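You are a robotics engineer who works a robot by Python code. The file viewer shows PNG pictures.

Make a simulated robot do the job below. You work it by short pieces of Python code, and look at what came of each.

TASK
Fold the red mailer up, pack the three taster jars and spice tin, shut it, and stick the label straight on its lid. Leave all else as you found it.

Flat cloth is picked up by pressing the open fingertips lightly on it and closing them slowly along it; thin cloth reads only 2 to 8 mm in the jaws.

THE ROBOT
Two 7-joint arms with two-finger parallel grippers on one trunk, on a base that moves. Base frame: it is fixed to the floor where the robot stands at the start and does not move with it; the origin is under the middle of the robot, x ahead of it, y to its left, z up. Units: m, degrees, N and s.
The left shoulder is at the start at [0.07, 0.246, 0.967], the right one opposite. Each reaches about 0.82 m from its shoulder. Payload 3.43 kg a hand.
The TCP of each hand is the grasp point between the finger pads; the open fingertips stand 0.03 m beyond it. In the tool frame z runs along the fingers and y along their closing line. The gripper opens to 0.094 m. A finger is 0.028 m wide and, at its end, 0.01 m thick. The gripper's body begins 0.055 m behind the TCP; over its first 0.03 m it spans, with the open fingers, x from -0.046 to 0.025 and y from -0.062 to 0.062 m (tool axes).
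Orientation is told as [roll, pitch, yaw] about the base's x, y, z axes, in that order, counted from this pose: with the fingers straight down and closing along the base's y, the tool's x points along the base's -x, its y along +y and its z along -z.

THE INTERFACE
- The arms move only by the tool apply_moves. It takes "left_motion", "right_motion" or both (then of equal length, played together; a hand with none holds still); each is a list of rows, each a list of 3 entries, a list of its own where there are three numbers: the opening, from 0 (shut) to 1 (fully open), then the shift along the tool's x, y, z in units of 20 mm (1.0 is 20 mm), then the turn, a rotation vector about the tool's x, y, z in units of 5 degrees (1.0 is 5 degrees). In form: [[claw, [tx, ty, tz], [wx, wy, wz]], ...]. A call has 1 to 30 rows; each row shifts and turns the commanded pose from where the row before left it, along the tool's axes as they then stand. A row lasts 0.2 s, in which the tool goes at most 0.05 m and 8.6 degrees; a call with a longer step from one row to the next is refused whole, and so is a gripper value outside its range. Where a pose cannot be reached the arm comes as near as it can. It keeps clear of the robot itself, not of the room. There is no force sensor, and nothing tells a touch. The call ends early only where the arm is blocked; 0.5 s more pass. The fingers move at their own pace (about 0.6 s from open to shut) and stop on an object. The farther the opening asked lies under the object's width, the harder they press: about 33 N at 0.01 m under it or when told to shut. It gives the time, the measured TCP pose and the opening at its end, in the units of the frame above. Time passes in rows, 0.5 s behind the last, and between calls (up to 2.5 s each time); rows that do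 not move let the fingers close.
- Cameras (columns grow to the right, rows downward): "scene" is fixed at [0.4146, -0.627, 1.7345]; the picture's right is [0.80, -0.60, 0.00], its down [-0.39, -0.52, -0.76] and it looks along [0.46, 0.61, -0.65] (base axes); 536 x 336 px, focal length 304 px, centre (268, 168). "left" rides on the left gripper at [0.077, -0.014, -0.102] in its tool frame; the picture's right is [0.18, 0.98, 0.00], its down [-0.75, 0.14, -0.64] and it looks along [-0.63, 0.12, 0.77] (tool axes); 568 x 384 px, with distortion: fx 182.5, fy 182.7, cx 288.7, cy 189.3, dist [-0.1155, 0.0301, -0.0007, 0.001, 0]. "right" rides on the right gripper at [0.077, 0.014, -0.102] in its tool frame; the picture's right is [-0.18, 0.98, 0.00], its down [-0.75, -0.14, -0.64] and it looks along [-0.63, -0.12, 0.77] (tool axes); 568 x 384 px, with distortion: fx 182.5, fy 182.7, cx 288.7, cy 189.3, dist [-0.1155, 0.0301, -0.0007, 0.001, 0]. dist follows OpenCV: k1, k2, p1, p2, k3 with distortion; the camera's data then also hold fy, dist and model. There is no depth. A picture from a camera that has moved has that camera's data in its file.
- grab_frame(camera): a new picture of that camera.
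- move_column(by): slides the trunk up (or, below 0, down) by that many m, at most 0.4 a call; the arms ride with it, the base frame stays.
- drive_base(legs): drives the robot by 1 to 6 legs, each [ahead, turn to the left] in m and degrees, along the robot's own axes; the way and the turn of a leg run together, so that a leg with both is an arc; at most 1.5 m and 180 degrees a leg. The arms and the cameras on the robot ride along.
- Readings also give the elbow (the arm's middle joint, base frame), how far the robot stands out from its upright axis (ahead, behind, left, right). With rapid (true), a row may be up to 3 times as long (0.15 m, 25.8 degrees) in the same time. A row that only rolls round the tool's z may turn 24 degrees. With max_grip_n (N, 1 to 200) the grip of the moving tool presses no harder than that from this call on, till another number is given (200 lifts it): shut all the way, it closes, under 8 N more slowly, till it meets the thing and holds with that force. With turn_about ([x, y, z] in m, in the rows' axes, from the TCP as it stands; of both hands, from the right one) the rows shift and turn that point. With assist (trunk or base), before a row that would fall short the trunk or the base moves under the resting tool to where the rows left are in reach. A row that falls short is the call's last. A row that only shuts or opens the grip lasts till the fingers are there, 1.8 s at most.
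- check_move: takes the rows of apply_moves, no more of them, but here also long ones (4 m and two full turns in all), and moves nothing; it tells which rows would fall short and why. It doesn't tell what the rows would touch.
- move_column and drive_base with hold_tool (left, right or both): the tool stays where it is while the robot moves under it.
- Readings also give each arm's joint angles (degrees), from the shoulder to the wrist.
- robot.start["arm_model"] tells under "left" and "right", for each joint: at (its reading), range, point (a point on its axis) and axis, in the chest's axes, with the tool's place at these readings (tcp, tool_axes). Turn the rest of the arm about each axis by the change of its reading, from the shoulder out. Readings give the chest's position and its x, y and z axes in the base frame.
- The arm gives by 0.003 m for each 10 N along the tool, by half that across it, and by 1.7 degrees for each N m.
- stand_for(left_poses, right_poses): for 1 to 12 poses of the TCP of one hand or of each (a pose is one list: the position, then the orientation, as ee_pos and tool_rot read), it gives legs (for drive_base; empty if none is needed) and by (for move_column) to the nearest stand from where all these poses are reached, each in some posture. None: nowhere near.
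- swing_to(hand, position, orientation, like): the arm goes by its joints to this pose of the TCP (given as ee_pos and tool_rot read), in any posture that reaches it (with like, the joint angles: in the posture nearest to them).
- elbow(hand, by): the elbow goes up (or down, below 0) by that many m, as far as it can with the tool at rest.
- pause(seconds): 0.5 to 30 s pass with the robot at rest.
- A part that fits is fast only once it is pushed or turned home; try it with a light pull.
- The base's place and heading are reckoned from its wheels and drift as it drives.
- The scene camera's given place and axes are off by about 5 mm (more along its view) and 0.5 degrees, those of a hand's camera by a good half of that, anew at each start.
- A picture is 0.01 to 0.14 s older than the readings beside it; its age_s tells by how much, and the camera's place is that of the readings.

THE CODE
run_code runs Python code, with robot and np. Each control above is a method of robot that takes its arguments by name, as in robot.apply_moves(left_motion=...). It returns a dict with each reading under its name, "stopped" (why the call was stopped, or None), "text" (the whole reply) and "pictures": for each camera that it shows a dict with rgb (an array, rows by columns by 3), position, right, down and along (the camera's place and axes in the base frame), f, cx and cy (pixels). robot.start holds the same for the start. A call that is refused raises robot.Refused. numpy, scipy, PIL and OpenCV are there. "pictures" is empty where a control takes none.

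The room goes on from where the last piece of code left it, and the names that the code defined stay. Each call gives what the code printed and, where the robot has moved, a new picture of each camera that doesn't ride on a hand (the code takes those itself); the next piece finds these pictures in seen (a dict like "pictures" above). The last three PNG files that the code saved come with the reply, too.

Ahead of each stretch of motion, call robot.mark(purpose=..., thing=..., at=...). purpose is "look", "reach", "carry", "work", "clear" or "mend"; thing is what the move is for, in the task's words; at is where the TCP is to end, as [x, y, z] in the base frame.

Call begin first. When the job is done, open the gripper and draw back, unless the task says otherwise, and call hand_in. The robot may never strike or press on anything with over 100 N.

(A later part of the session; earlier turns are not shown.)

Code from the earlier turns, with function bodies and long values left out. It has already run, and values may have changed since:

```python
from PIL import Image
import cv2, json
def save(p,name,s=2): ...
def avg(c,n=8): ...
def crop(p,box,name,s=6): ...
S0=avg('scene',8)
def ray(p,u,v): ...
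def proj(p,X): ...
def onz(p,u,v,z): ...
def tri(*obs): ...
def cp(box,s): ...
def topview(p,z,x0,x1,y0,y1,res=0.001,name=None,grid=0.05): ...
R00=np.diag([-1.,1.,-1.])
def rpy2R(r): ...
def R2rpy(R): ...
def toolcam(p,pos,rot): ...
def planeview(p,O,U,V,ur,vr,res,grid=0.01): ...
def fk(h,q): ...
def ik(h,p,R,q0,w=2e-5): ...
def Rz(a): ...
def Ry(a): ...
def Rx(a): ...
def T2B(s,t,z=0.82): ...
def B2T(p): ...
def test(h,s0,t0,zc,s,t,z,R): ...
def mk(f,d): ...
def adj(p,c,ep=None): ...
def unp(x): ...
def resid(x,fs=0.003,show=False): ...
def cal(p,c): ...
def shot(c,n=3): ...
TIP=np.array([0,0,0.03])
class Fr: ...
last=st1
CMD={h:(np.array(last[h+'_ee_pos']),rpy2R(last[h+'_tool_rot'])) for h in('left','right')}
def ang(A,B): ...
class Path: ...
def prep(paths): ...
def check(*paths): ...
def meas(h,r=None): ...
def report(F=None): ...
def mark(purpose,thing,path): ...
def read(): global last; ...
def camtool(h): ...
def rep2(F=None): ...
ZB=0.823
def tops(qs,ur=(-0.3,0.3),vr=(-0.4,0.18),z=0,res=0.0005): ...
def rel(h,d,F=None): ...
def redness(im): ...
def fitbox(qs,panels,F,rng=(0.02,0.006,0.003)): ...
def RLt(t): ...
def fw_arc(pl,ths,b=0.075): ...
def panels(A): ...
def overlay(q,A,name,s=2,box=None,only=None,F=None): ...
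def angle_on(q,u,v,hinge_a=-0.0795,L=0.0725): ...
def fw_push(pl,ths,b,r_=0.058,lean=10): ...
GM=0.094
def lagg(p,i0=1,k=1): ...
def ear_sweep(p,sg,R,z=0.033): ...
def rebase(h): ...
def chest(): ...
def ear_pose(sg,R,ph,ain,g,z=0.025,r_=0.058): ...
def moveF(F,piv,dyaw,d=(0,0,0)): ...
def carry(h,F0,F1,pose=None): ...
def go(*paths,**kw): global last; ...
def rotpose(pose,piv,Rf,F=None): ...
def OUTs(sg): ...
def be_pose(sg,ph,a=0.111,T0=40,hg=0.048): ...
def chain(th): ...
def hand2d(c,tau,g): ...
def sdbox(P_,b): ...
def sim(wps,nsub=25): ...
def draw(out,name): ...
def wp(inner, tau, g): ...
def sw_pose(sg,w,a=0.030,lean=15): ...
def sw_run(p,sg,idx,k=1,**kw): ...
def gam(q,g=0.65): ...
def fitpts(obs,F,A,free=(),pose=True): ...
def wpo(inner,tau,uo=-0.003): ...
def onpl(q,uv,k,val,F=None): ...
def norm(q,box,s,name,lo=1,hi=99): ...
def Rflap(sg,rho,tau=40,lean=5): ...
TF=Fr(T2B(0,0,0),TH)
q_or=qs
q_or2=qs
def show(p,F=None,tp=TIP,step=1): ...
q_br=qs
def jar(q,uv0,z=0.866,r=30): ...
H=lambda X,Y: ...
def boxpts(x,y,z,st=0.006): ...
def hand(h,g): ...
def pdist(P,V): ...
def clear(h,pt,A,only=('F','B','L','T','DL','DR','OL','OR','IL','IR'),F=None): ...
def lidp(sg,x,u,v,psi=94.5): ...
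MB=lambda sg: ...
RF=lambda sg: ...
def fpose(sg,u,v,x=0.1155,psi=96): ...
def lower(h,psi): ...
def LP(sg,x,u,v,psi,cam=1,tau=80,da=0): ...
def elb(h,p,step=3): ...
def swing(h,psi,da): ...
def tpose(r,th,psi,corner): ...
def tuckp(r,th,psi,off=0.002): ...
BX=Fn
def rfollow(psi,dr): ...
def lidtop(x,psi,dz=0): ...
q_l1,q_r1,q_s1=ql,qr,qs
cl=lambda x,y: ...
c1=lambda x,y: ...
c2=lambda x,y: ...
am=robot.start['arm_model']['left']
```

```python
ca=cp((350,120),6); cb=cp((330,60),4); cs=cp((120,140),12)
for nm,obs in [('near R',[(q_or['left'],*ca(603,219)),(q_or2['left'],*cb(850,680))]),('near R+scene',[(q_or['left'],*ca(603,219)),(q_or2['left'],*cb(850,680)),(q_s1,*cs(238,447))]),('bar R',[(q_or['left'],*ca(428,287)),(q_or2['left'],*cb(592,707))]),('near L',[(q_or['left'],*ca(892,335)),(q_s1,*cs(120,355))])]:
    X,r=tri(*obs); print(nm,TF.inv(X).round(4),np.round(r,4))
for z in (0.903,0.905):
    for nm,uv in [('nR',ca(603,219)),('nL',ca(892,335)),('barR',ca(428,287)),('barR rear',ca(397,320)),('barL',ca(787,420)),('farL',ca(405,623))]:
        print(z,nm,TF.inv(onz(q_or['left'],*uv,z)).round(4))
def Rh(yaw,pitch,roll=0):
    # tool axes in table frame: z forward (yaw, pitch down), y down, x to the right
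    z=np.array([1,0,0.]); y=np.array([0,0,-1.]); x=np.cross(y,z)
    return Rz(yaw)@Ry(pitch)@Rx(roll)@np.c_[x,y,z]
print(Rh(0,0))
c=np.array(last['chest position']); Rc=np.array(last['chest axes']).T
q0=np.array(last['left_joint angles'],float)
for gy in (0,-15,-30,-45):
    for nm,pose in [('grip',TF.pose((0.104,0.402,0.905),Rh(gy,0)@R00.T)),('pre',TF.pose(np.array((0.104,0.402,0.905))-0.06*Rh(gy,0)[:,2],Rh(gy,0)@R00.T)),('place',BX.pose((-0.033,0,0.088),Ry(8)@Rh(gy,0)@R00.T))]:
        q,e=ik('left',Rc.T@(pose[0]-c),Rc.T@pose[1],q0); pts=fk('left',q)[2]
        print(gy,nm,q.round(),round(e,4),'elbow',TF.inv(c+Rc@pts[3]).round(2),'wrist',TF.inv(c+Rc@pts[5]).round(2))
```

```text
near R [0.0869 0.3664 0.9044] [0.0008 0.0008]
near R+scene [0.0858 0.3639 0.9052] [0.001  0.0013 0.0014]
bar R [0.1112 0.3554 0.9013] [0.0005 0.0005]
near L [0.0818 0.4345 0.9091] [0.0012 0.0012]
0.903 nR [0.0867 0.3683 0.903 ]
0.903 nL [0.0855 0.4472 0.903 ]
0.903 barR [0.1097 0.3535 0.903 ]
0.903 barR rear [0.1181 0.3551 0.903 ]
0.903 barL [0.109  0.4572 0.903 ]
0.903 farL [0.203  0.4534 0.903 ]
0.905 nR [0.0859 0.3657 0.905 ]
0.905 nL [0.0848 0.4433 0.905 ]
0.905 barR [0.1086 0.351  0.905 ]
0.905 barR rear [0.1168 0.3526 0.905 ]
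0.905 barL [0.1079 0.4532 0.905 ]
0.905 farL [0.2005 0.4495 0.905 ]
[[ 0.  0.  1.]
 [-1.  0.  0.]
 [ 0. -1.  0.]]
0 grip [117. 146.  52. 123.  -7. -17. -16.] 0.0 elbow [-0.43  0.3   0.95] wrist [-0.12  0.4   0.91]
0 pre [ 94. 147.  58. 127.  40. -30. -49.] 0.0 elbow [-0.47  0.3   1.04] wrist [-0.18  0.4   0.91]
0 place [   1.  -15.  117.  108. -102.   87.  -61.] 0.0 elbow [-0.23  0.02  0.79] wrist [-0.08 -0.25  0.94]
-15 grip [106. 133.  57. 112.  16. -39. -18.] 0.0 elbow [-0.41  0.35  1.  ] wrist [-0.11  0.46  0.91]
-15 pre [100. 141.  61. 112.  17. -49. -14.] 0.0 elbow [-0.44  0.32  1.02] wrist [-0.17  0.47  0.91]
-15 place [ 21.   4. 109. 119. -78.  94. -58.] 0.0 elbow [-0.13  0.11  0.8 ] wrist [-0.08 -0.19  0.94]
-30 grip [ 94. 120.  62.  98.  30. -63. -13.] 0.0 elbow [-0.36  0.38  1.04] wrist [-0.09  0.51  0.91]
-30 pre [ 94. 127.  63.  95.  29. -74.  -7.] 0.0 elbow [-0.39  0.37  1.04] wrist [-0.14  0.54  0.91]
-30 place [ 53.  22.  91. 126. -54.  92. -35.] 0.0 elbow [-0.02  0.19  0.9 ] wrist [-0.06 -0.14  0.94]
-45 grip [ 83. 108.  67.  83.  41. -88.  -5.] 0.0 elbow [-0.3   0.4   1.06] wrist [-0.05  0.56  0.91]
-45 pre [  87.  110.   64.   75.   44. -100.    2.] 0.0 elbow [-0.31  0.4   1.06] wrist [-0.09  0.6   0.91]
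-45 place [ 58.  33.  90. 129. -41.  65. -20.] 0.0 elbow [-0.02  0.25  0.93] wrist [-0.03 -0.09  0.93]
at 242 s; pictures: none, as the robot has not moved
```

```python
qr0=np.array(last['right_joint angles'],float)
for back in (0.0,0.08,0.12,0.15):
  cc=c-back*Rc[:,0]; print('back',back)
  for gy in (0,-12,-20):
    for nm,pose in [('pre',TF.pose(np.array((0.104,0.402,0.905))-0.06*Rh(gy,0)[:,2],Rh(gy,0)@R00.T)),('place',BX.pose((-0.033,0,0.088),Ry(8)@Rh(gy,0)@R00.T)),('out',BX.pose((-0.09,0,0.10),Ry(8)@Rh(gy,0)@R00.T))]:
        q,e=ik('left',Rc.T@(pose[0]-cc),Rc.T@pose[1],q0); pts=fk('left',q)[2]
        print('  ',gy,nm,q.round(),round(e,4),'elbow',TF.inv(cc+Rc@pts[3]).round(2),'wrist',TF.inv(cc+Rc@pts[5]).round(2))
  for Rr in (np.eye(3),Ry(-15)):
    pose=BX.pose((0.05,0,0.075),Rr); q,e=ik('right',Rc.T@(pose[0]-cc),Rc.T@pose[1],qr0); print('   right',q.round(),round(e,4))
```

```text
back 0.0
   0 pre [ 94. 147.  58. 127.  40. -30. -49.] 0.0 elbow [-0.47  0.3   1.04] wrist [-0.18  0.4   0.91]
   0 place [   1.  -15.  117.  108. -102.   87.  -61.] 0.0 elbow [-0.23  0.02  0.79] wrist [-0.08 -0.25  0.94]
   0 out [ -13.  -17.  112.  112. -113.   83.  -61.] 0.0 elbow [-0.29  0.    0.8 ] wrist [-0.14 -0.25  0.95]
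   -12 pre [102. 144.  60. 115.  14. -45. -15.] 0.0 elbow [-0.45  0.31  1.01] wrist [-0.17  0.46  0.91]
   -12 place [ 14.  -0. 112. 117. -83.  91. -61.] 0.0 elbow [-0.16  0.09  0.79] wrist [-0.08 -0.2   0.94]
   -12 out [ -7.  -7. 111. 122. -95.  80. -64.] 0.0 elbow [-0.26  0.05  0.78] wrist [-0.14 -0.21  0.95]
   -20 pre [ 98. 136.  61. 107.  21. -57. -12.] 0.0 elbow [-0.43  0.34  1.03] wrist [-0.16  0.5   0.91]
   -20 place [ 35.  12. 101. 122. -68.  99. -51.] 0.0 elbow [-0.07  0.15  0.83] wrist [-0.07 -0.17  0.94]
   -20 out [  6.   3. 108. 127. -82.  85. -64.] 0.0 elbow [-0.2   0.1   0.78] wrist [-0.13 -0.18  0.95]
   right [128.  18.  48.  89. -27. -80.  67.] 0.0
   right [135.  22.  45. 104. -48. -62.  75.] 0.0
back 0.08
   0 pre [120. 143.  50. 122.  -9. -14. -15.] 0.0 elbow [-0.5   0.31  0.94] wrist [-0.18  0.4   0.91]
   0 place [117. -20.  52.  98.   5. 112.  10.] 0.0 elbow [-0.08 -0.    1.17] wrist [-0.08 -0.25  0.94]
   0 out [  7. -16. 118. 105. -98.  90. -63.] 0.0 elbow [-0.27  0.01  0.8 ] wrist [-0.14 -0.25  0.95]
   -12 pre [110. 131.  55. 110.  14. -34. -19.] 0.0 elbow [-0.48  0.35  0.99] wrist [-0.17  0.46  0.91]
   -12 place [101.  -1.  61. 107. -23. 112.  -4.] 0.0 elbow [-0.04  0.08  1.11] wrist [-0.08 -0.2   0.94]
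   -12 out [ 28.   2. 109. 114. -77.  99. -59.] 0.0 elbow [-0.18  0.1   0.81] wrist [-0.14 -0.21  0.95]
   -20 pre [102. 123.  58. 101.  26. -49. -18.] 0.0 elbow [-0.45  0.38  1.02] wrist [-0.16  0.5   0.91]
   -20 place [ 71.  15.  84. 112. -45.  99. -25.] 0.0 elbow [-0.05  0.16  0.97] wrist [-0.07 -0.17  0.94]
   -20 out [ 63.  13.  87. 119. -56. 110. -38.] 0.0 elbow [-0.06  0.15  0.94] wrist [-0.13 -0.18  0.95]
   right [117.  10.  50.  62. -22. -90.  59.] 0.0
   right [126.  16.  46.  83. -42. -67.  64.] 0.0
back 0.12
   0 pre [127. 137.  45. 118. -13.  -9. -14.] 0.0 elbow [-0.5   0.33  0.93] wrist [-0.18  0.4   0.91]
   0 place [109. -14.  55.  92.  -3. 110.   3.] 0.0 elbow [-0.1   0.02  1.14] wrist [-0.08 -0.25  0.94]
   0 out [122. -22.  54. 100.  10. 112.  12.] 0.0 elbow [-0.13 -0.01  1.19] wrist [-0.14 -0.25  0.95]
   -12 pre [116. 125.  51. 106.  15. -30. -21.] 0.0 elbow [-0.48  0.37  0.99] wrist [-0.17  0.46  0.91]
   -12 place [ 87.   6.  72. 101. -32. 105. -14.] 0.0 elbow [-0.07  0.12  1.04] wrist [-0.08 -0.2   0.94]
   -12 out [111.  -6.  58. 110. -14. 112.   4.] 0.0 elbow [-0.09  0.06  1.15] wrist [-0.14 -0.21  0.95]
   -20 pre [100. 114.  58.  97.  34. -47. -24.] 0.0 elbow [-0.45  0.39  1.03] wrist [-0.16  0.5   0.91]
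   -20 place [ 74.  15.  83. 105. -39.  91. -20.] 0.0 elbow [-0.09  0.16  0.98] wrist [-0.07 -0.17  0.94]
   -20 out [ 77.  13.  80. 114. -43. 105. -24.] 0.0 elbow [-0.08  0.15  1.  ] wrist [-0.13 -0.18  0.95]
   right [109.   3.  51.  42. -19. -98.  55.] 0.0
   right [120.  12.  47.  69. -38. -71.  58.] 0.0
back 0.15
   0 pre [133. 132.  41. 114. -16.  -6. -12.] 0.0 elbow [-0.51  0.35  0.93] wrist [-0.18  0.4   0.91]
   0 place [102. -10.  58.  87.  -9. 107.  -2.] 0.0 elbow [-0.11  0.04  1.11] wrist [-0.08 -0.25  0.94]
   0 out [116. -18.  54.  96.   5. 111.   8.] 0.0 elbow [-0.14  0.    1.17] wrist [-0.14 -0.25  0.95]
   -12 pre [121. 120.  46. 102.  17. -28. -24.] 0.0 elbow [-0.49  0.38  0.99] wrist [-0.17  0.46  0.91]
   -12 place [ 84.   7.  76.  96. -32.  98. -15.] 0.0 elbow [-0.1   0.12  1.03] wrist [-0.08 -0.2   0.94]
   -12 out [101.  -0.  63. 105. -22. 109.  -5.] 0.0 elbow [-0.1   0.09  1.11] wrist [-0.14 -0.21  0.95]
   -20 pre [ 92. 107.  62.  93.  45. -47. -30.] 0.0 elbow [-0.45  0.4   1.05] wrist [-0.16  0.5   0.91]
   -20 place [ 75.  14.  83. 100. -35.  85. -17.] 0.0 elbow [-0.11  0.16  0.99] wrist [-0.07 -0.17  0.94]
   -20 out [ 78.  14.  81. 110. -39.  98. -21.] 0.0 elbow [-0.11  0.15  1.  ] wrist [-0.13 -0.18  0.95]
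   right [  98.   -9.   55.   11.  -18. -110.   49.] 0.0043
   right [115.   8.  48.  57. -35. -74.  53.] 0.0
at 242 s; pictures: none, as the robot has not moved
```

```python
robot.mark(purpose='reach',thing='label',at=[round(float(x),4) for x in TF.pose((0.102,0.402,0.905),Rh(-20,0)@R00.T)[0]])
last=robot.drive_base(legs=[[-0.10,0]])
print(last['text'])
for h in ('left','right'): rebase(h)
report(TF)
q_l2=shot('left'); q_r2=shot('right'); save(q_l2,'l.png',2); save(q_r2,'r.png',2)
```

```text
time: 244.0
left_ee_pos: [0.5556, 0.0345, 0.9501]
left_tool_rot: [-83.4, 17.2, 24.6]
left_finger_gap: 0.0213
left_joint angles: [71.3, 70.6, 92.4, 125.4, -2.4, -26.3, 16.0]
left_elbow: [0.2277, 0.4196, 1.0274]
right_ee_pos: [0.6009, -0.1475, 0.9721]
right_tool_rot: [0.0, -4.2, 15.8]
right_finger_gap: 0.0
right_joint angles: [145.2, 29.8, 45.9, 113.6, -30.6, -76.8, 74.8]
right_elbow: [0.446, -0.4359, 1.2692]
trunk travel left (down, up): [-0.648, 0.192]
robot x, y, heading: [0.1392, -0.1158, 10.9]
stands out: [0.488, 0.272, 0.576, 0.447]
chest position: [0.142, -0.116, 1.068]
chest axes: [[0.9812, 0.193, -0.0009], [-0.193, 0.9812, 0.0], [0.0009, 0.0002, 1.0]]
left tip [ 0.0297 -0.0907  0.9468] err mm [ 0.4 -1.   0.1] rot err [0. 0. 0.] gap 0.0213 q [ 71.  71.  92. 125.  -2. -26.  16.]
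right tip [ 0.0346 -0.2486  0.9422] err mm [ 0.6  0.7 -0.1] rot err [0. 0. 0.] gap 0.0 q [145.  30.  46. 114. -31. -77.  75.]
at 244 s; pictures: scene, l.png, r.png
```

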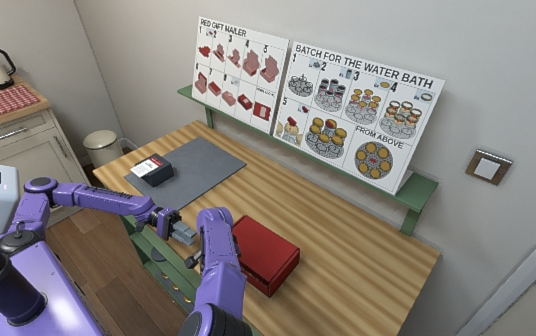

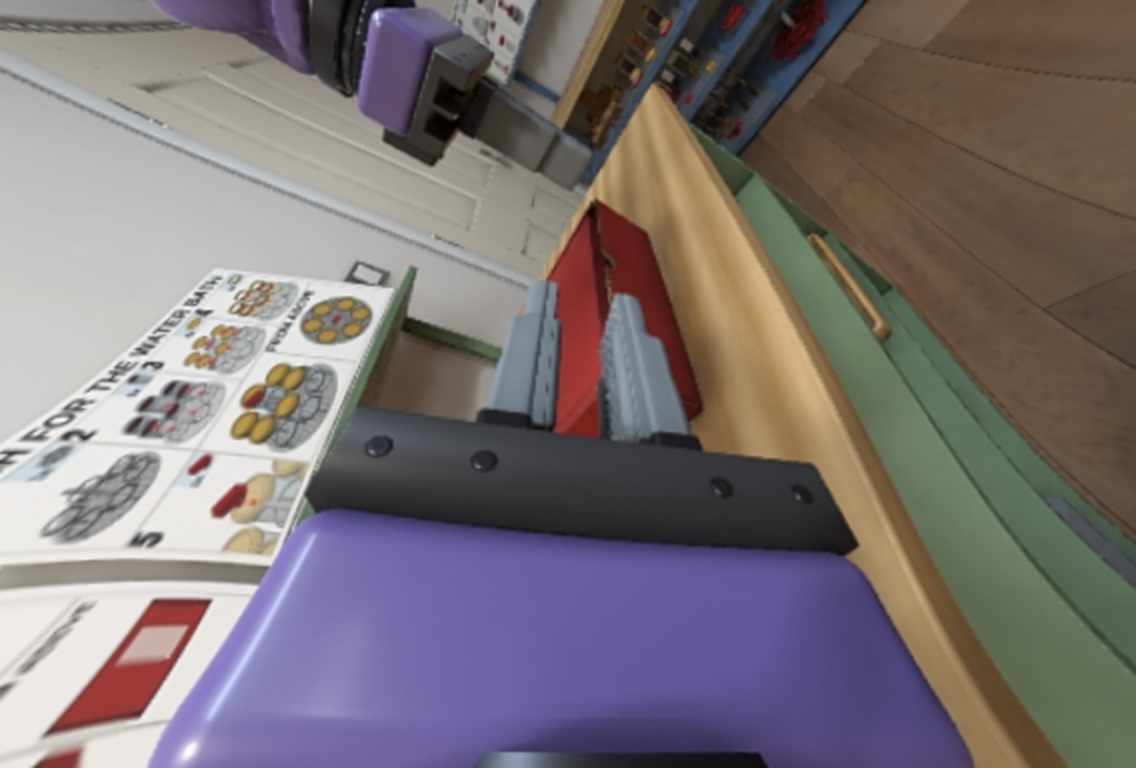

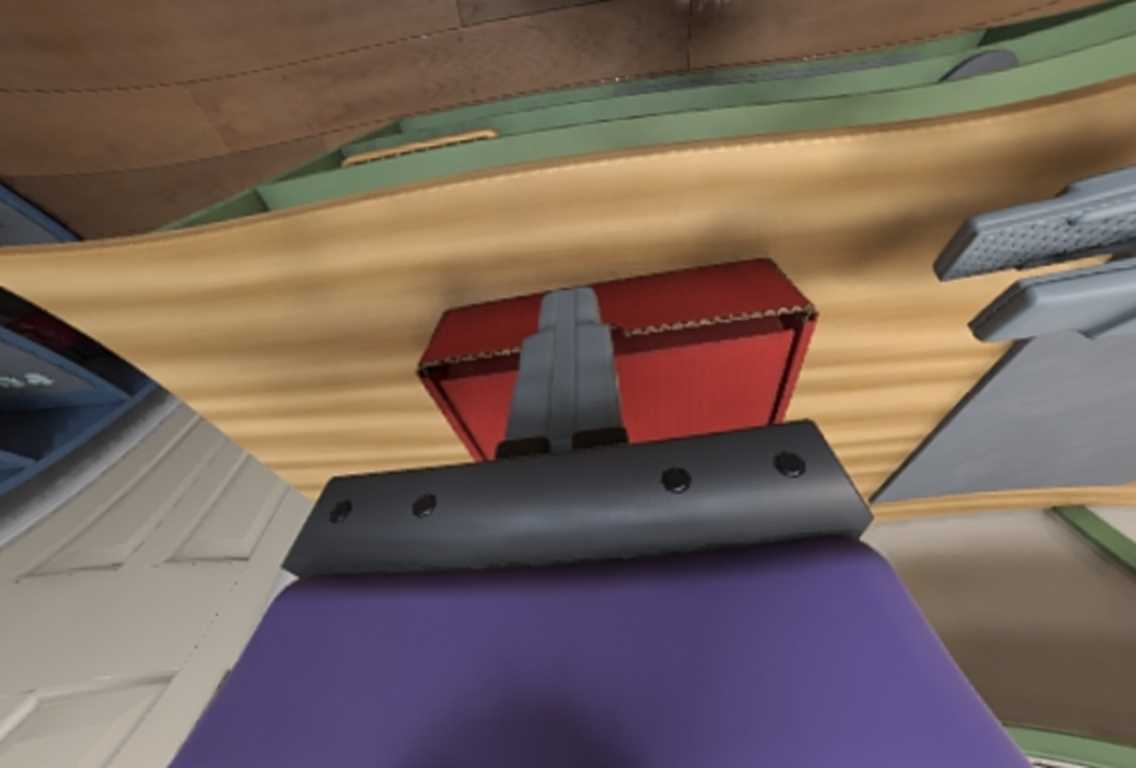

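```python
crop(q_r2,(370,120,420,180),'a.png',12); crop(q_r2,(200,145,250,205),'b.png',12)
for nm,X in [('lid FL',(-.0712,.1131,.0712)),('lid FR',(-.0742,-.1118,.0719)),('wall FL',(-.0815,.1248,.0722)),('wall FR',(-.0839,-.123,.0735)),('front FL',(-.0869,.1217,.0706)),('front FR',(-.0903,-.1202,.0716))]:
    uv=proj(q_r2,BX.P(X))[0]; print(nm,uv.round(1),((uv+.5-((370,120) if X[1]>0 else (200,145)))*12).round())
GY=-20; RG=Rh(GY,0); dG=RG[:,2]
G=np.array((0.102,0.402,0.905))
pre=G-0.065*dG+[0,0,0.03]
pL=Path('left'); pL.to(TF.pose(pre,RG@R00.T),g=0.032/GM,via=[TF.P((0.03,0.2,0.95))],v=0.042)
elb('left',pL,2); check(pL)
crop(q_s1,(245,90,280,130),'c.png',20)
```

```text
lid FL [396.  164.9] [318. 545.]
lid FR [219.1 189.6] [235. 542.]
wall FL [408. 157.] [462. 450.]
wall FR [207.7 186.5] [ 98. 503.]
front FL [405.9 152.8] [436. 399.]
front FR [207.7 181.5] [ 99. 444.]
  0 [ 71.  71.  92. 125.  -3. -26.  16.] 0.0 elbow [-0.22  0.38  1.03]
  2 [ 68.  81.  94. 129.   2. -27.  10.] 0.0 elbow [-0.27  0.4   1.04]
  4 [ 68.  94.  93. 131.  12. -31.  -1.] 0.0 elbow [-0.33  0.41  1.07]
  6 [ 70. 105.  89. 131.  20. -36.  -8.] 0.0 elbow [-0.38  0.41  1.08]
  8 [ 73. 114.  84. 127.  26. -41. -13.] 0.0 elbow [-0.42  0.4   1.09]
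  10 [ 76. 118.  80. 120.  30. -45. -17.] 0.0 elbow [-0.45  0.39  1.09]
  12 [ 80. 119.  76. 113.  34. -47. -20.] 0.0 elbow [-0.46  0.39  1.08]
  14 [ 83. 119.  73. 105.  38. -48. -23.] 0.0 elbow [-0.45  0.39  1.07]
  15 [ 84. 118.  71. 102.  39. -49. -24.] 0.0 elbow [-0.45  0.39  1.07]
check 15 rows: every row is in reach
at 244 s; pictures: scene, a.png, b.png, c.png
```

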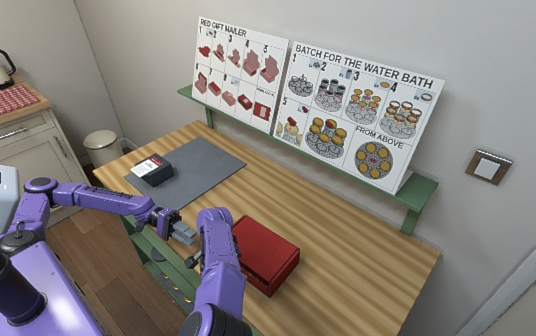

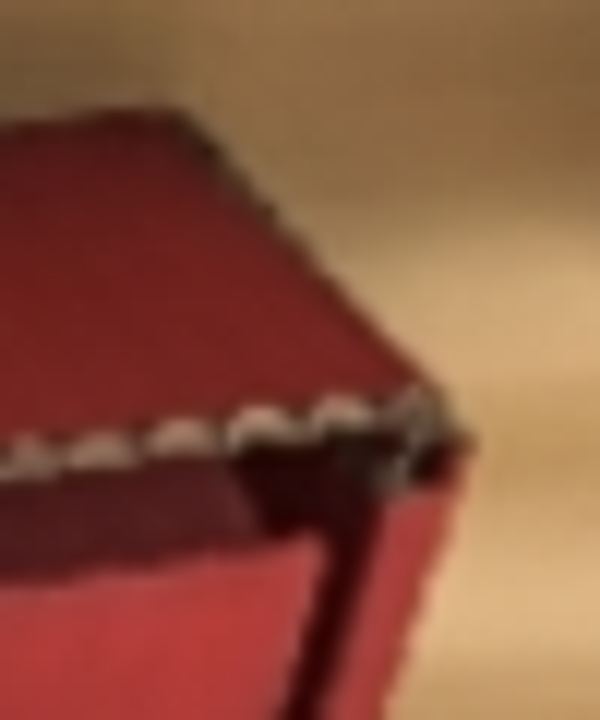

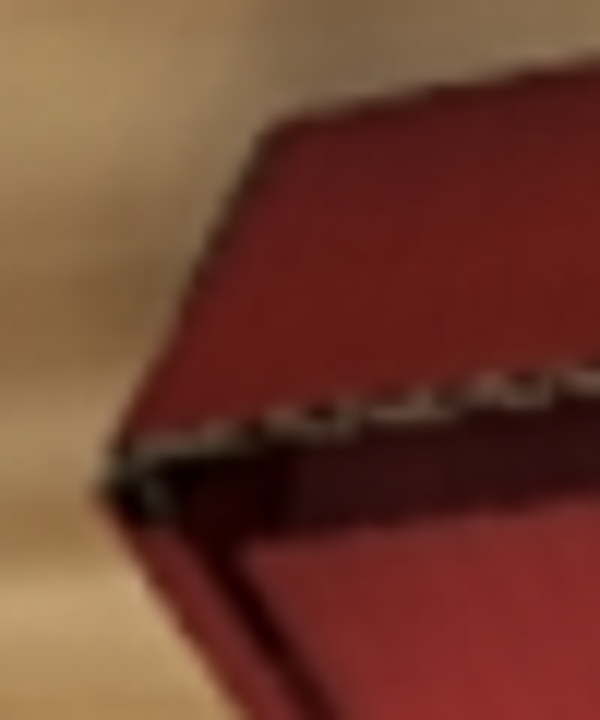

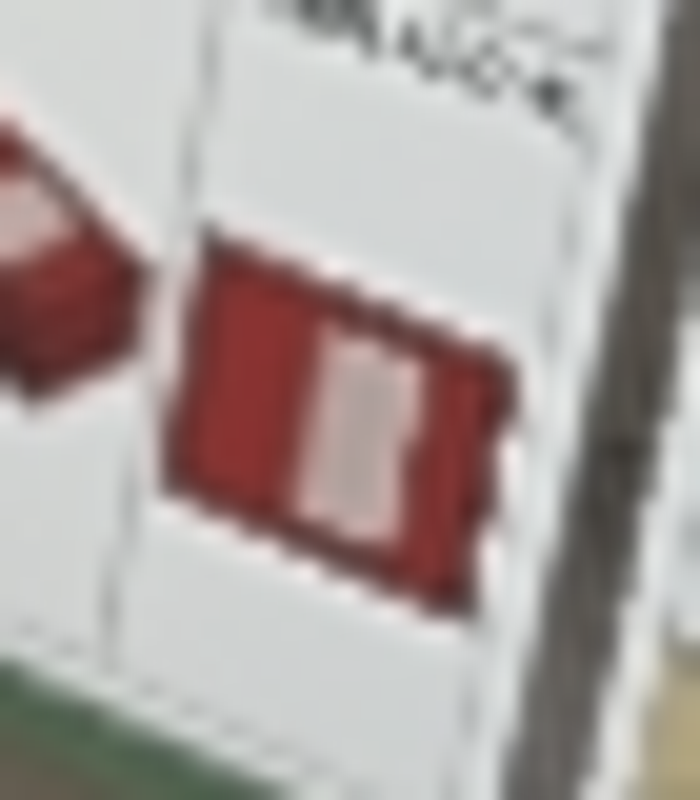

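```python
crop(q_l2,(0,280,130,384),'a.png',8); crop(q_l1,(0,280,130,384),'b.png',8)
qs2=seen['scene']; 
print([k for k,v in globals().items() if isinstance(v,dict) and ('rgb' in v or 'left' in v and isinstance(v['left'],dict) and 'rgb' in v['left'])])
```

```text
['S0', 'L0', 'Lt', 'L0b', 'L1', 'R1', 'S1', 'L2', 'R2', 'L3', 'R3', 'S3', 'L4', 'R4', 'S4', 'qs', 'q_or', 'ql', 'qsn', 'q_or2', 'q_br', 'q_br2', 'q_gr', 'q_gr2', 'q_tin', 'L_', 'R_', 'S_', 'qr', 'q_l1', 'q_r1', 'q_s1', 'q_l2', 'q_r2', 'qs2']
at 244 s; pictures: a.png, b.png
```

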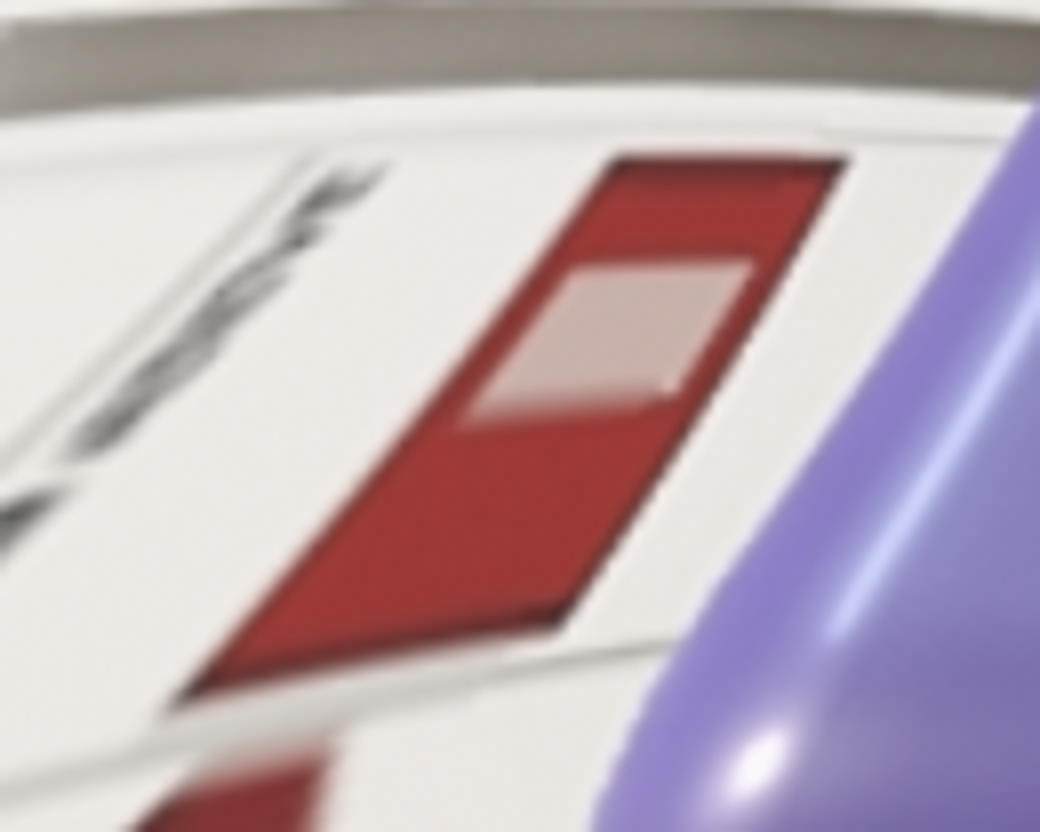

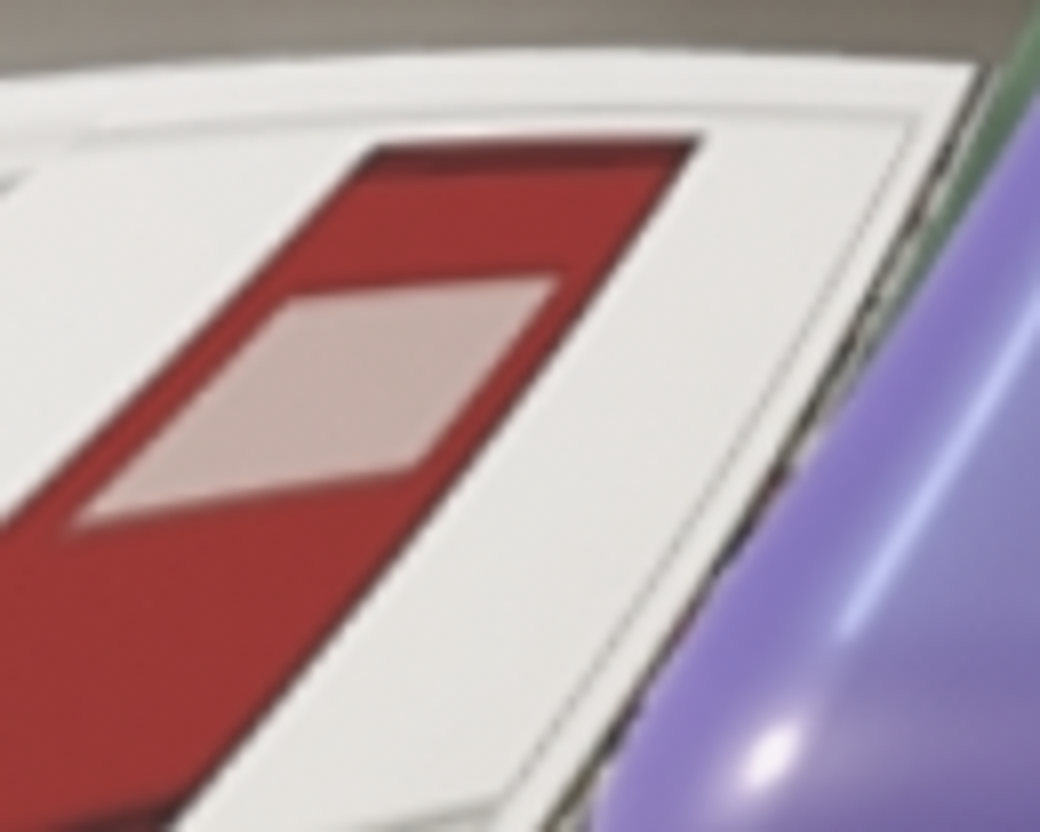

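```python
cc_=cp((0,280),8)
def nrm(q,uv):
    o,d=ray(q,*uv); m=np.array([0,0,0.]); return d
cor=[cc_(163,716),cc_(614,153),cc_(853,154),cc_(560,629)]  # TL, TR, BR, BL in the drawing
lab=[cc_(455,427),cc_(570,266),cc_(757,259),cc_(678,398)]
D=np.array([nrm(q_l2,u) for u in cor]); ez=D.mean(0); ez/=np.linalg.norm(ez); ex=np.cross([0,0,1],ez); ex/=np.linalg.norm(ex); ey=np.cross(ez,ex)
pl=lambda d:np.array([d@ex/(d@ez),d@ey/(d@ez)])
H=cv2.getPerspectiveTransform(np.float32([pl(d) for d in D]),np.float32([(-124,81),(124,81),(124,-81),(-124,-81)]))
for u in lab:
    v=H@np.r_[pl(nrm(q_l2,u)),1]; print((v[:2]/v[2]).round(1))
# rectified picture
xs,ys=np.meshgrid(np.linspace(-160,160,960),np.linspace(110,-110,660)); Hi=np.linalg.inv(H); v=np.stack([xs,ys,np.ones_like(xs)],-1)@Hi.T; v=v[...,:2]/v[...,2:]
X=q_l2['position']+0.4*(v[...,:1]*ex+v[...,1:]*ey+ez); uv=proj(q_l2,X.reshape(-1,3)).reshape(660,960,2).astype(np.float32)
Image.fromarray(cv2.remap(q_l2['rgb'],uv[...,0],uv[...,1],cv2.INTER_CUBIC)).save('a.png')
crop(S0 if 'rgb' in S0 else qs2,(190,10,295,140),'b.png',8)
```

```text
[-20.5  56.5]
[58.9 59.3]
[ 58.5 -55.8]
[-17.9 -60.1]
at 244 s; pictures: a.png, b.png
```

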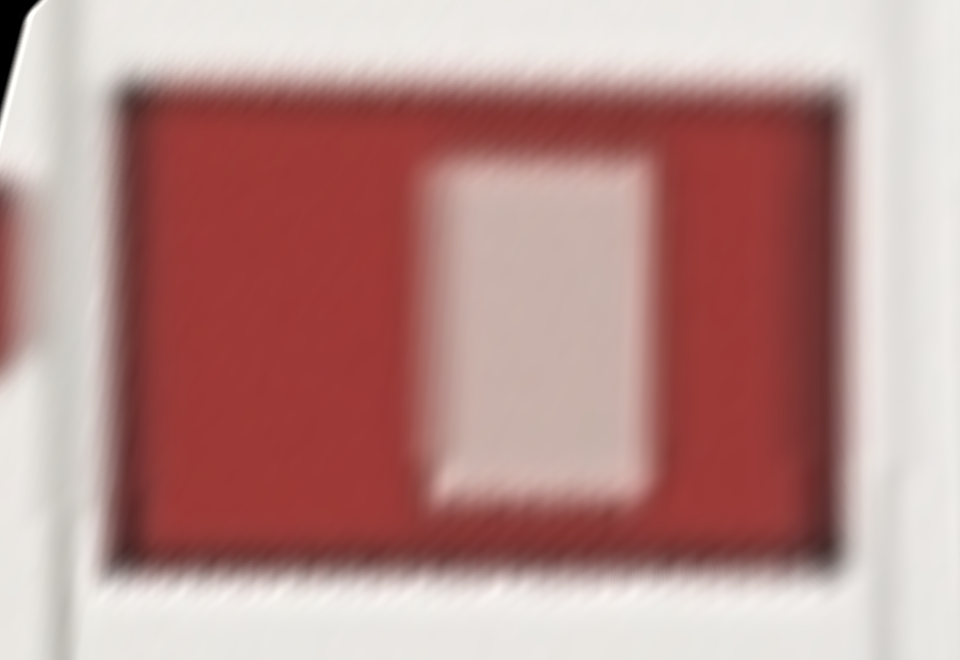

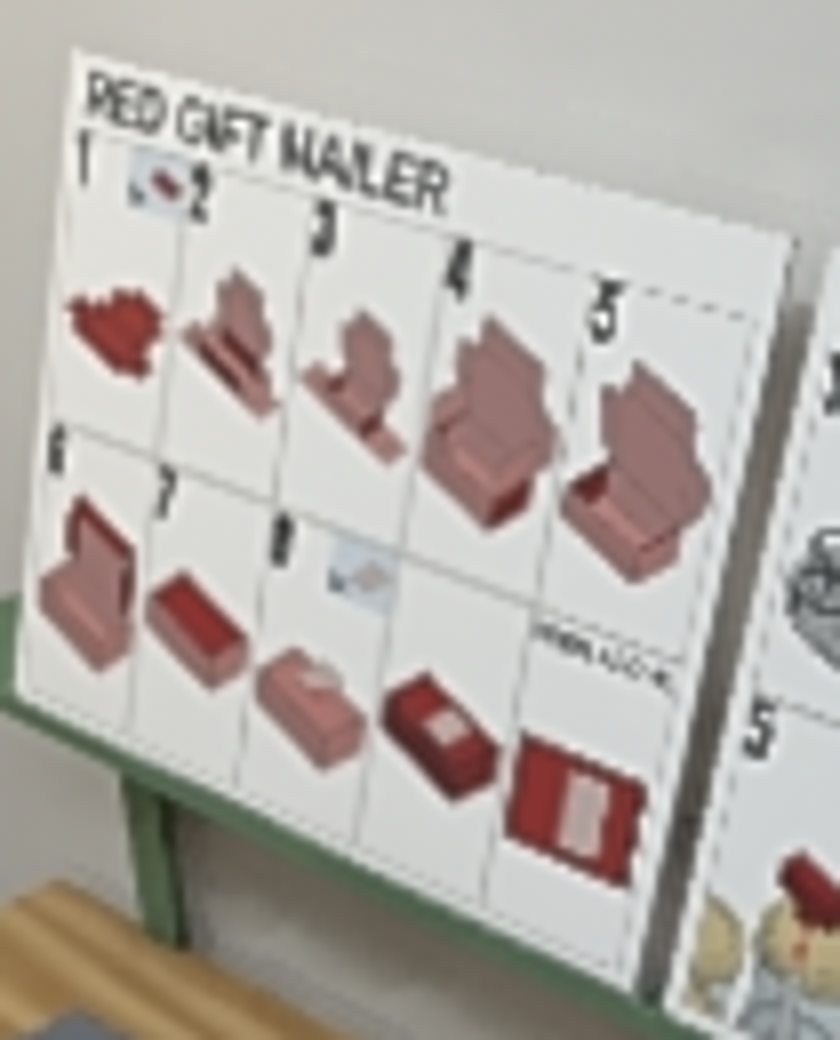

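```python
RT2=Ry(-8)
pR=Path('right'); pR.to(BX.pose((0.042,-0.02,0.145),RT2),n=len(pL.pts)-1)
elb('right',pR,5); check(pL,pR)
mark('reach','label',pL); go(pL,pR)
report(TF); print(last['left_elbow'],last['chest position'])
q_l3=shot('left'); q_r3=shot('right'); save(q_l3,'l.png',2); save(q_r3,'r.png',2)
```

```text
0 [145.  30.  46. 114. -31. -77.  75.] 0.0 elbow [-0.18 -0.5   1.27]
  5 [140.  27.  47. 102. -30. -79.  70.] 0.0 elbow [-0.16 -0.48  1.26]
  10 [133.  21.  48.  85. -28. -83.  64.] 0.0 elbow [-0.12 -0.46  1.24]
  15 [126.  15.  50.  68. -25. -88.  59.] 0.0 elbow [-0.1  -0.43  1.22]
check 15 rows: every row is in reach
left tip [0.0398 0.4238 0.9359] err mm [-1.1 -0.5  0.9] rot err [-0.1 -0.3  0.3] gap 0.0321 q [ 81. 118.  73. 103.  43. -49. -26.]
right tip [ 0.211  -0.2482  0.9688] err mm [-0.7 -0.7  0.8] rot err [-0.   0.1  0.2] gap 0.0 q [126.  15.  49.  68. -24. -88.  58.]
[-0.0009, 0.3797, 1.0737] [0.1413, -0.1163, 1.0664]
at 248 s; pictures: scene, l.png, r.png
```

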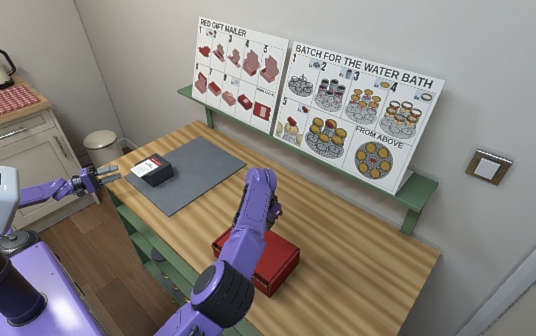

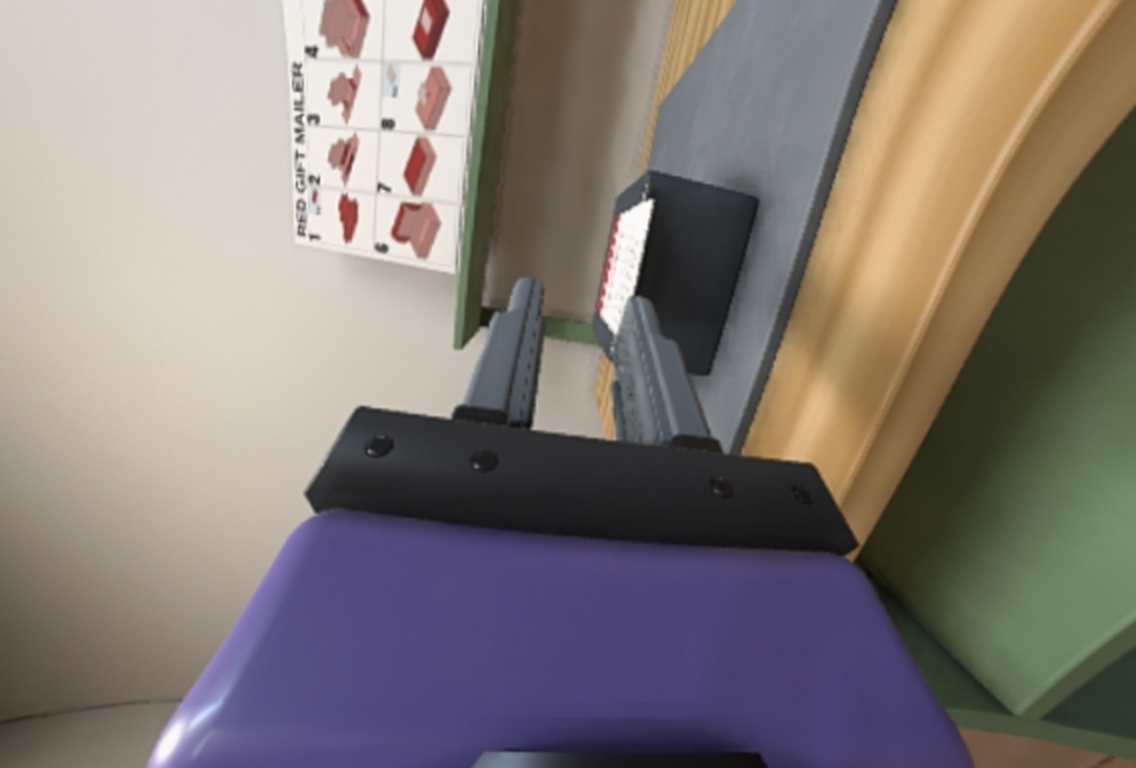

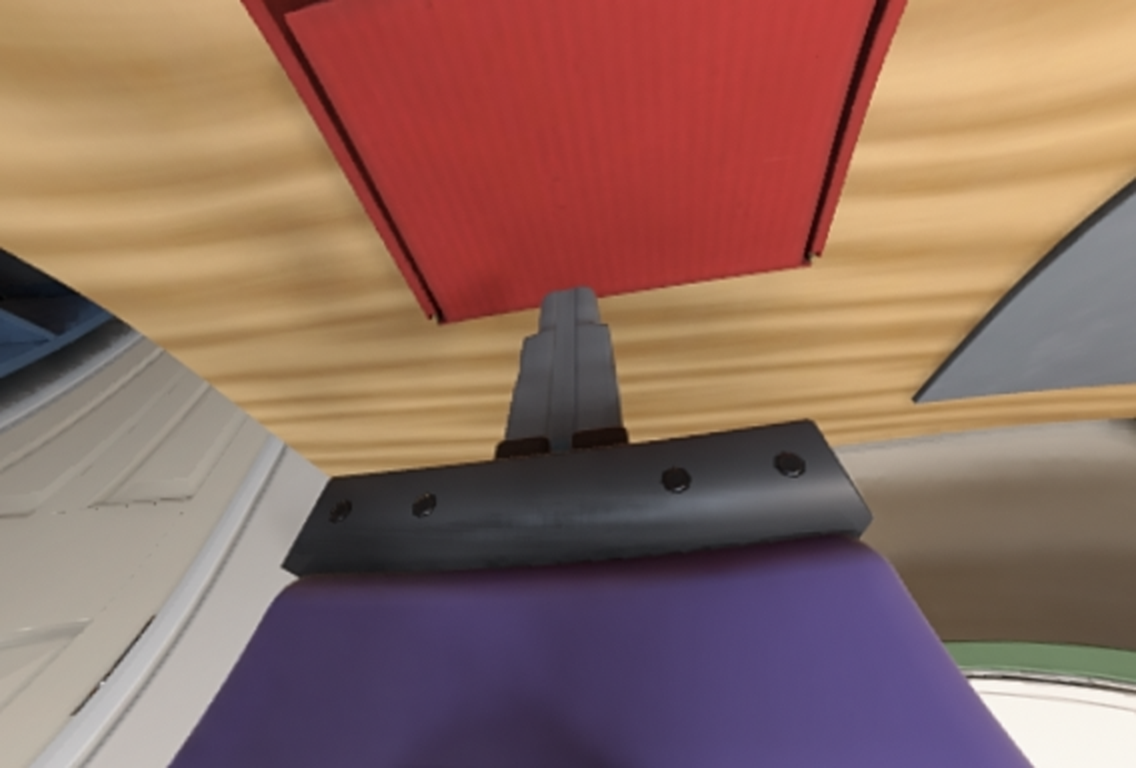

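```python
crop(q_l3,(285,75,345,185),'a.png',9)
for nm,X in [('nR',(0.0862,0.3655,0.9047)),('nL',(0.085,0.443,0.905)),('fR',(0.2011,0.3674,0.905)),('fL',(0.1994,0.4443,0.905)),('barR',(0.1105,0.354,0.902))]:
    uv=proj(q_l3,TF.P(X))[0]; print(nm,uv.round(1),((uv+.5-(285,75))*9).round())
im=Image.fromarray(q_l3['rgb']).crop((135,0,250,145)).rotate(-90,expand=True); im.resize((im.width*7,im.height*7),Image.BICUBIC).save('b.png')
```

```text
nR [326.5  99.5] [378. 225.]
nL [310.4 172.3] [233. 880.]
fR [307.9 109.2] [210. 312.]
fL [298.8 155.8] [129. 732.]
barR [325.6  92. ] [369. 158.]
at 248 s; pictures: a.png, b.png
```

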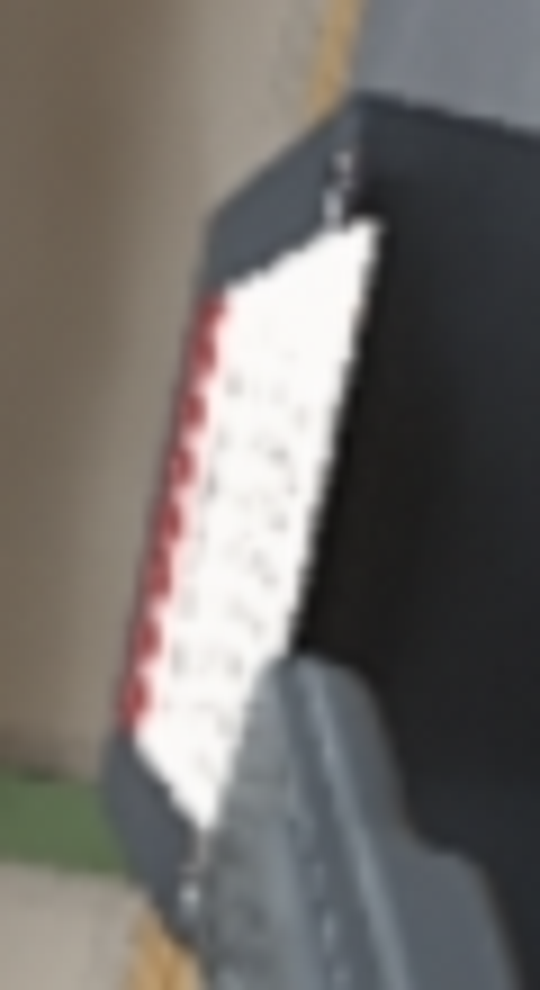

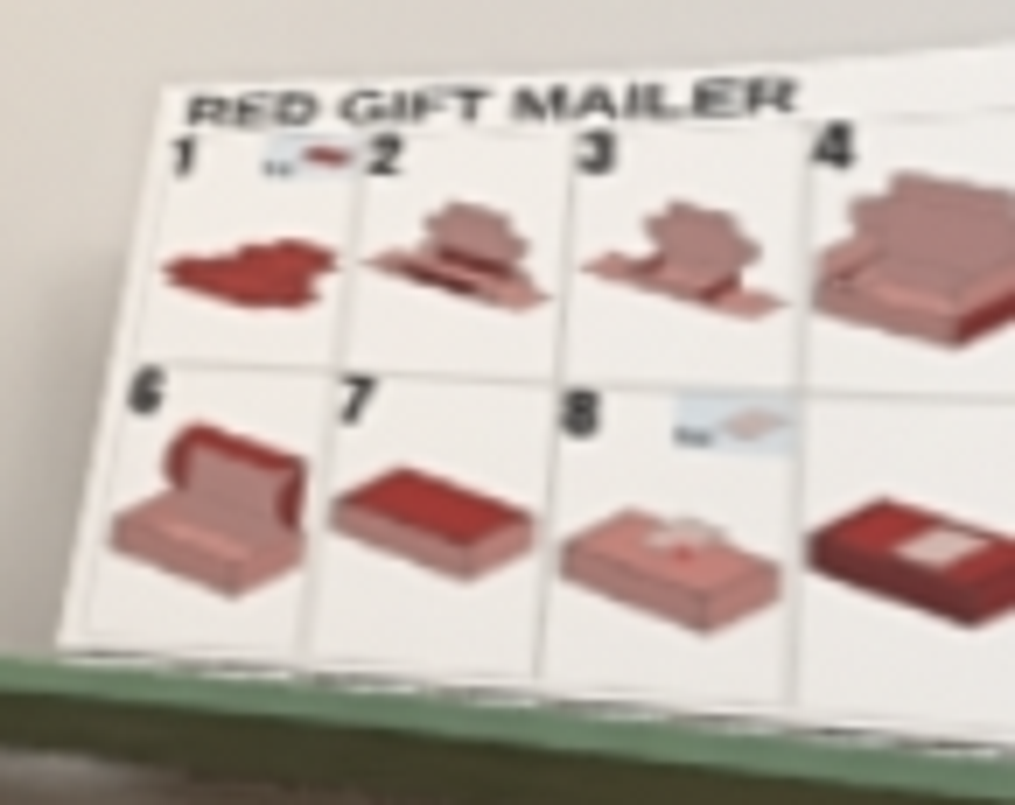

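```python
G=np.array((0.1015,0.402,0.9045))
pL=Path('left'); pL.to(TF.pose(G,RG@R00.T),via=[TF.P(G-0.04*dG)],n=6)
show(pL,TF,TIP,1)
mark('reach','label',pL); go(pL)
report(TF)
q_l4=shot('left'); save(q_l4,'l.png',2); crop(q_l4,(240,70,340,220),'a.png',7); crop(shot('scene'),(105,145,185,195),'s.png',12)
```

```text
0 [0.041 0.424 0.935] 0.032
1 [0.047 0.422 0.928] 0.032
2 [0.056 0.419 0.919] 0.032
3 [0.068 0.414 0.912] 0.032
4 [0.081 0.41  0.907] 0.032
5 [0.092 0.405 0.905] 0.032
6 [0.102 0.402 0.905] 0.032
left tip [0.1015 0.4011 0.9037] err mm [-0.  -0.9 -0.8] rot err [-0.1 -0.4  0.2] gap 0.0322 q [ 88. 106.  65.  97.  49. -45. -36.]
right tip [ 0.2113 -0.2482  0.9687] err mm [-0.4 -0.7  0.7] rot err [-0.   0.1  0.2] gap 0.0 q [126.  15.  49.  68. -24. -88.  58.]
at 250 s; pictures: scene, l.png, a.png, s.png
```

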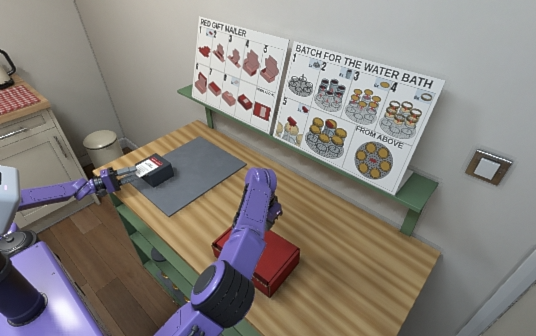

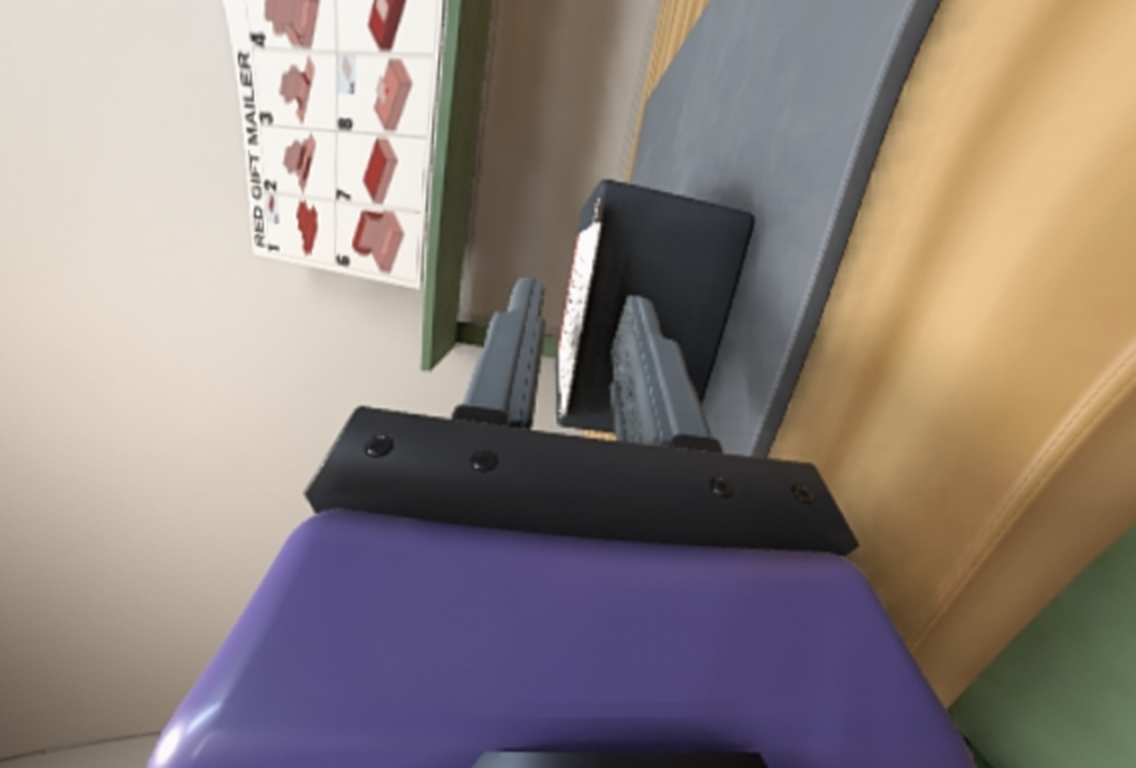

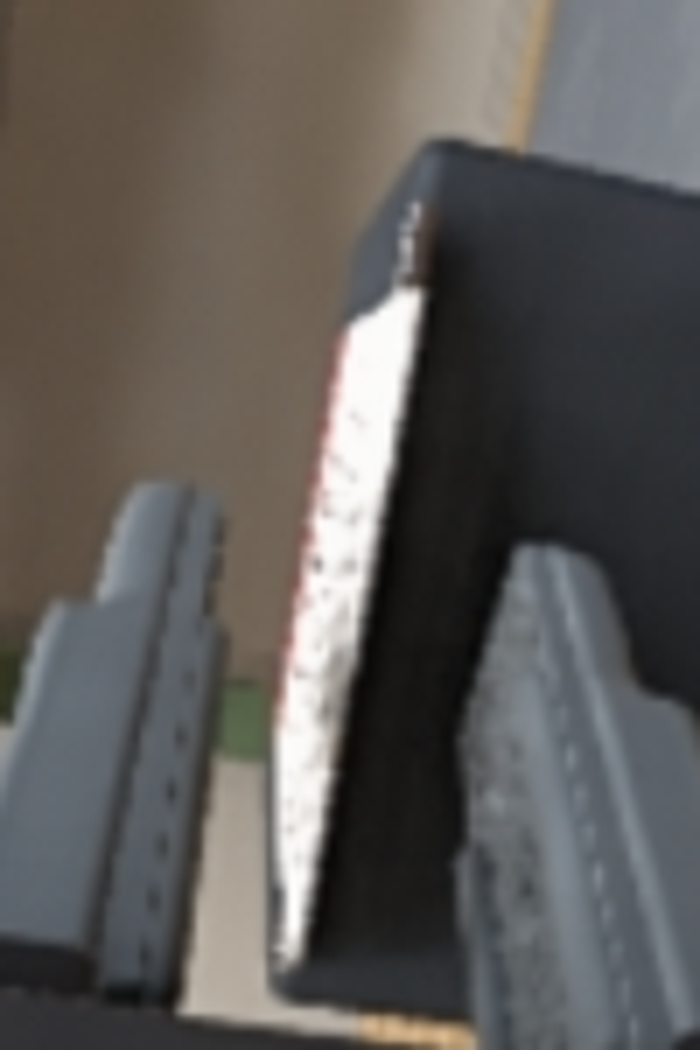

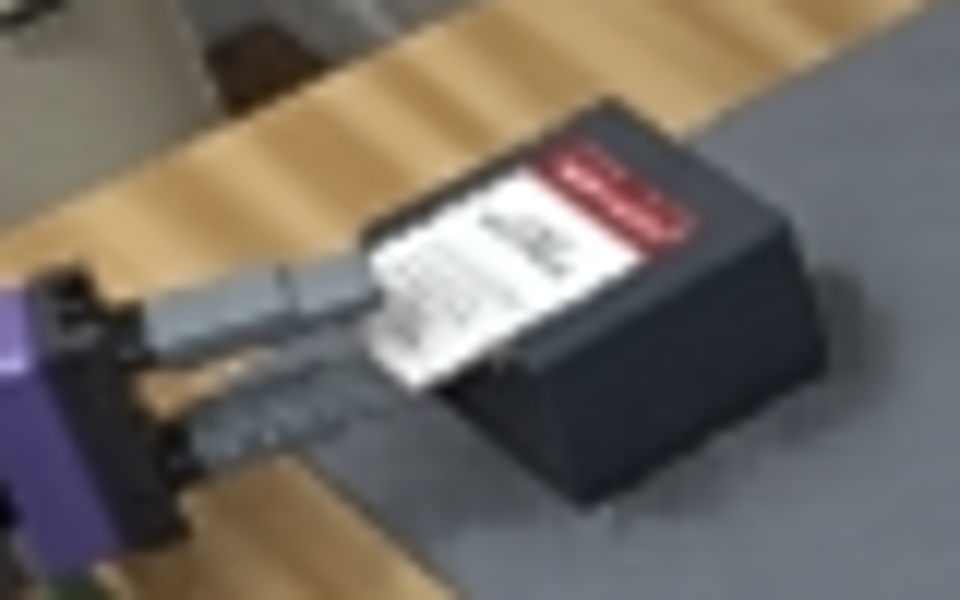

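```python
c4=cp((240,70),7); c3=cp((285,75),9)
X,r=tri((q_l4,*c4(426,287)),(q_l3,*c3(383,217)),(q_or2['left'],*cb(850,680)),(q_or['left'],*ca(603,219))); print(TF.inv(X).round(4),np.round(r,4))
pL=Path('left'); pL.add(CMD['left'],0.0).wait(1)
mark('work','label',pL); go(pL)
report(TF); POSE_G=meas('left'); print(POSE_G)
q_l5=shot('left'); crop(q_l5,(240,70,340,220),'a.png',7); q_s5=shot('scene'); crop(q_s5,(105,145,185,195),'s.png',12)
```

```text
[0.0864 0.3645 0.9049] [0.0005 0.0006 0.0009 0.0011]
left tip [0.1025 0.4013 0.9042] err mm [ 1.  -0.7 -0.3] rot err [-0.1 -0.5  0.3] gap 0.0001 q [ 88. 106.  65.  97.  50. -45. -36.]
right tip [ 0.2107 -0.2484  0.9689] err mm [-0.9 -0.9  0.9] rot err [-0.   0.1  0.2] gap 0.0 q [126.  15.  49.  68. -24. -88.  58.]
(array([0.5115, 0.508 , 0.9039]), array([[-0.1444,  0.0089,  0.9895],
       [-0.9895,  0.0005, -0.1444],
       [-0.0017, -1.    ,  0.0087]]))
at 250 s; pictures: scene, a.png, s.png
```

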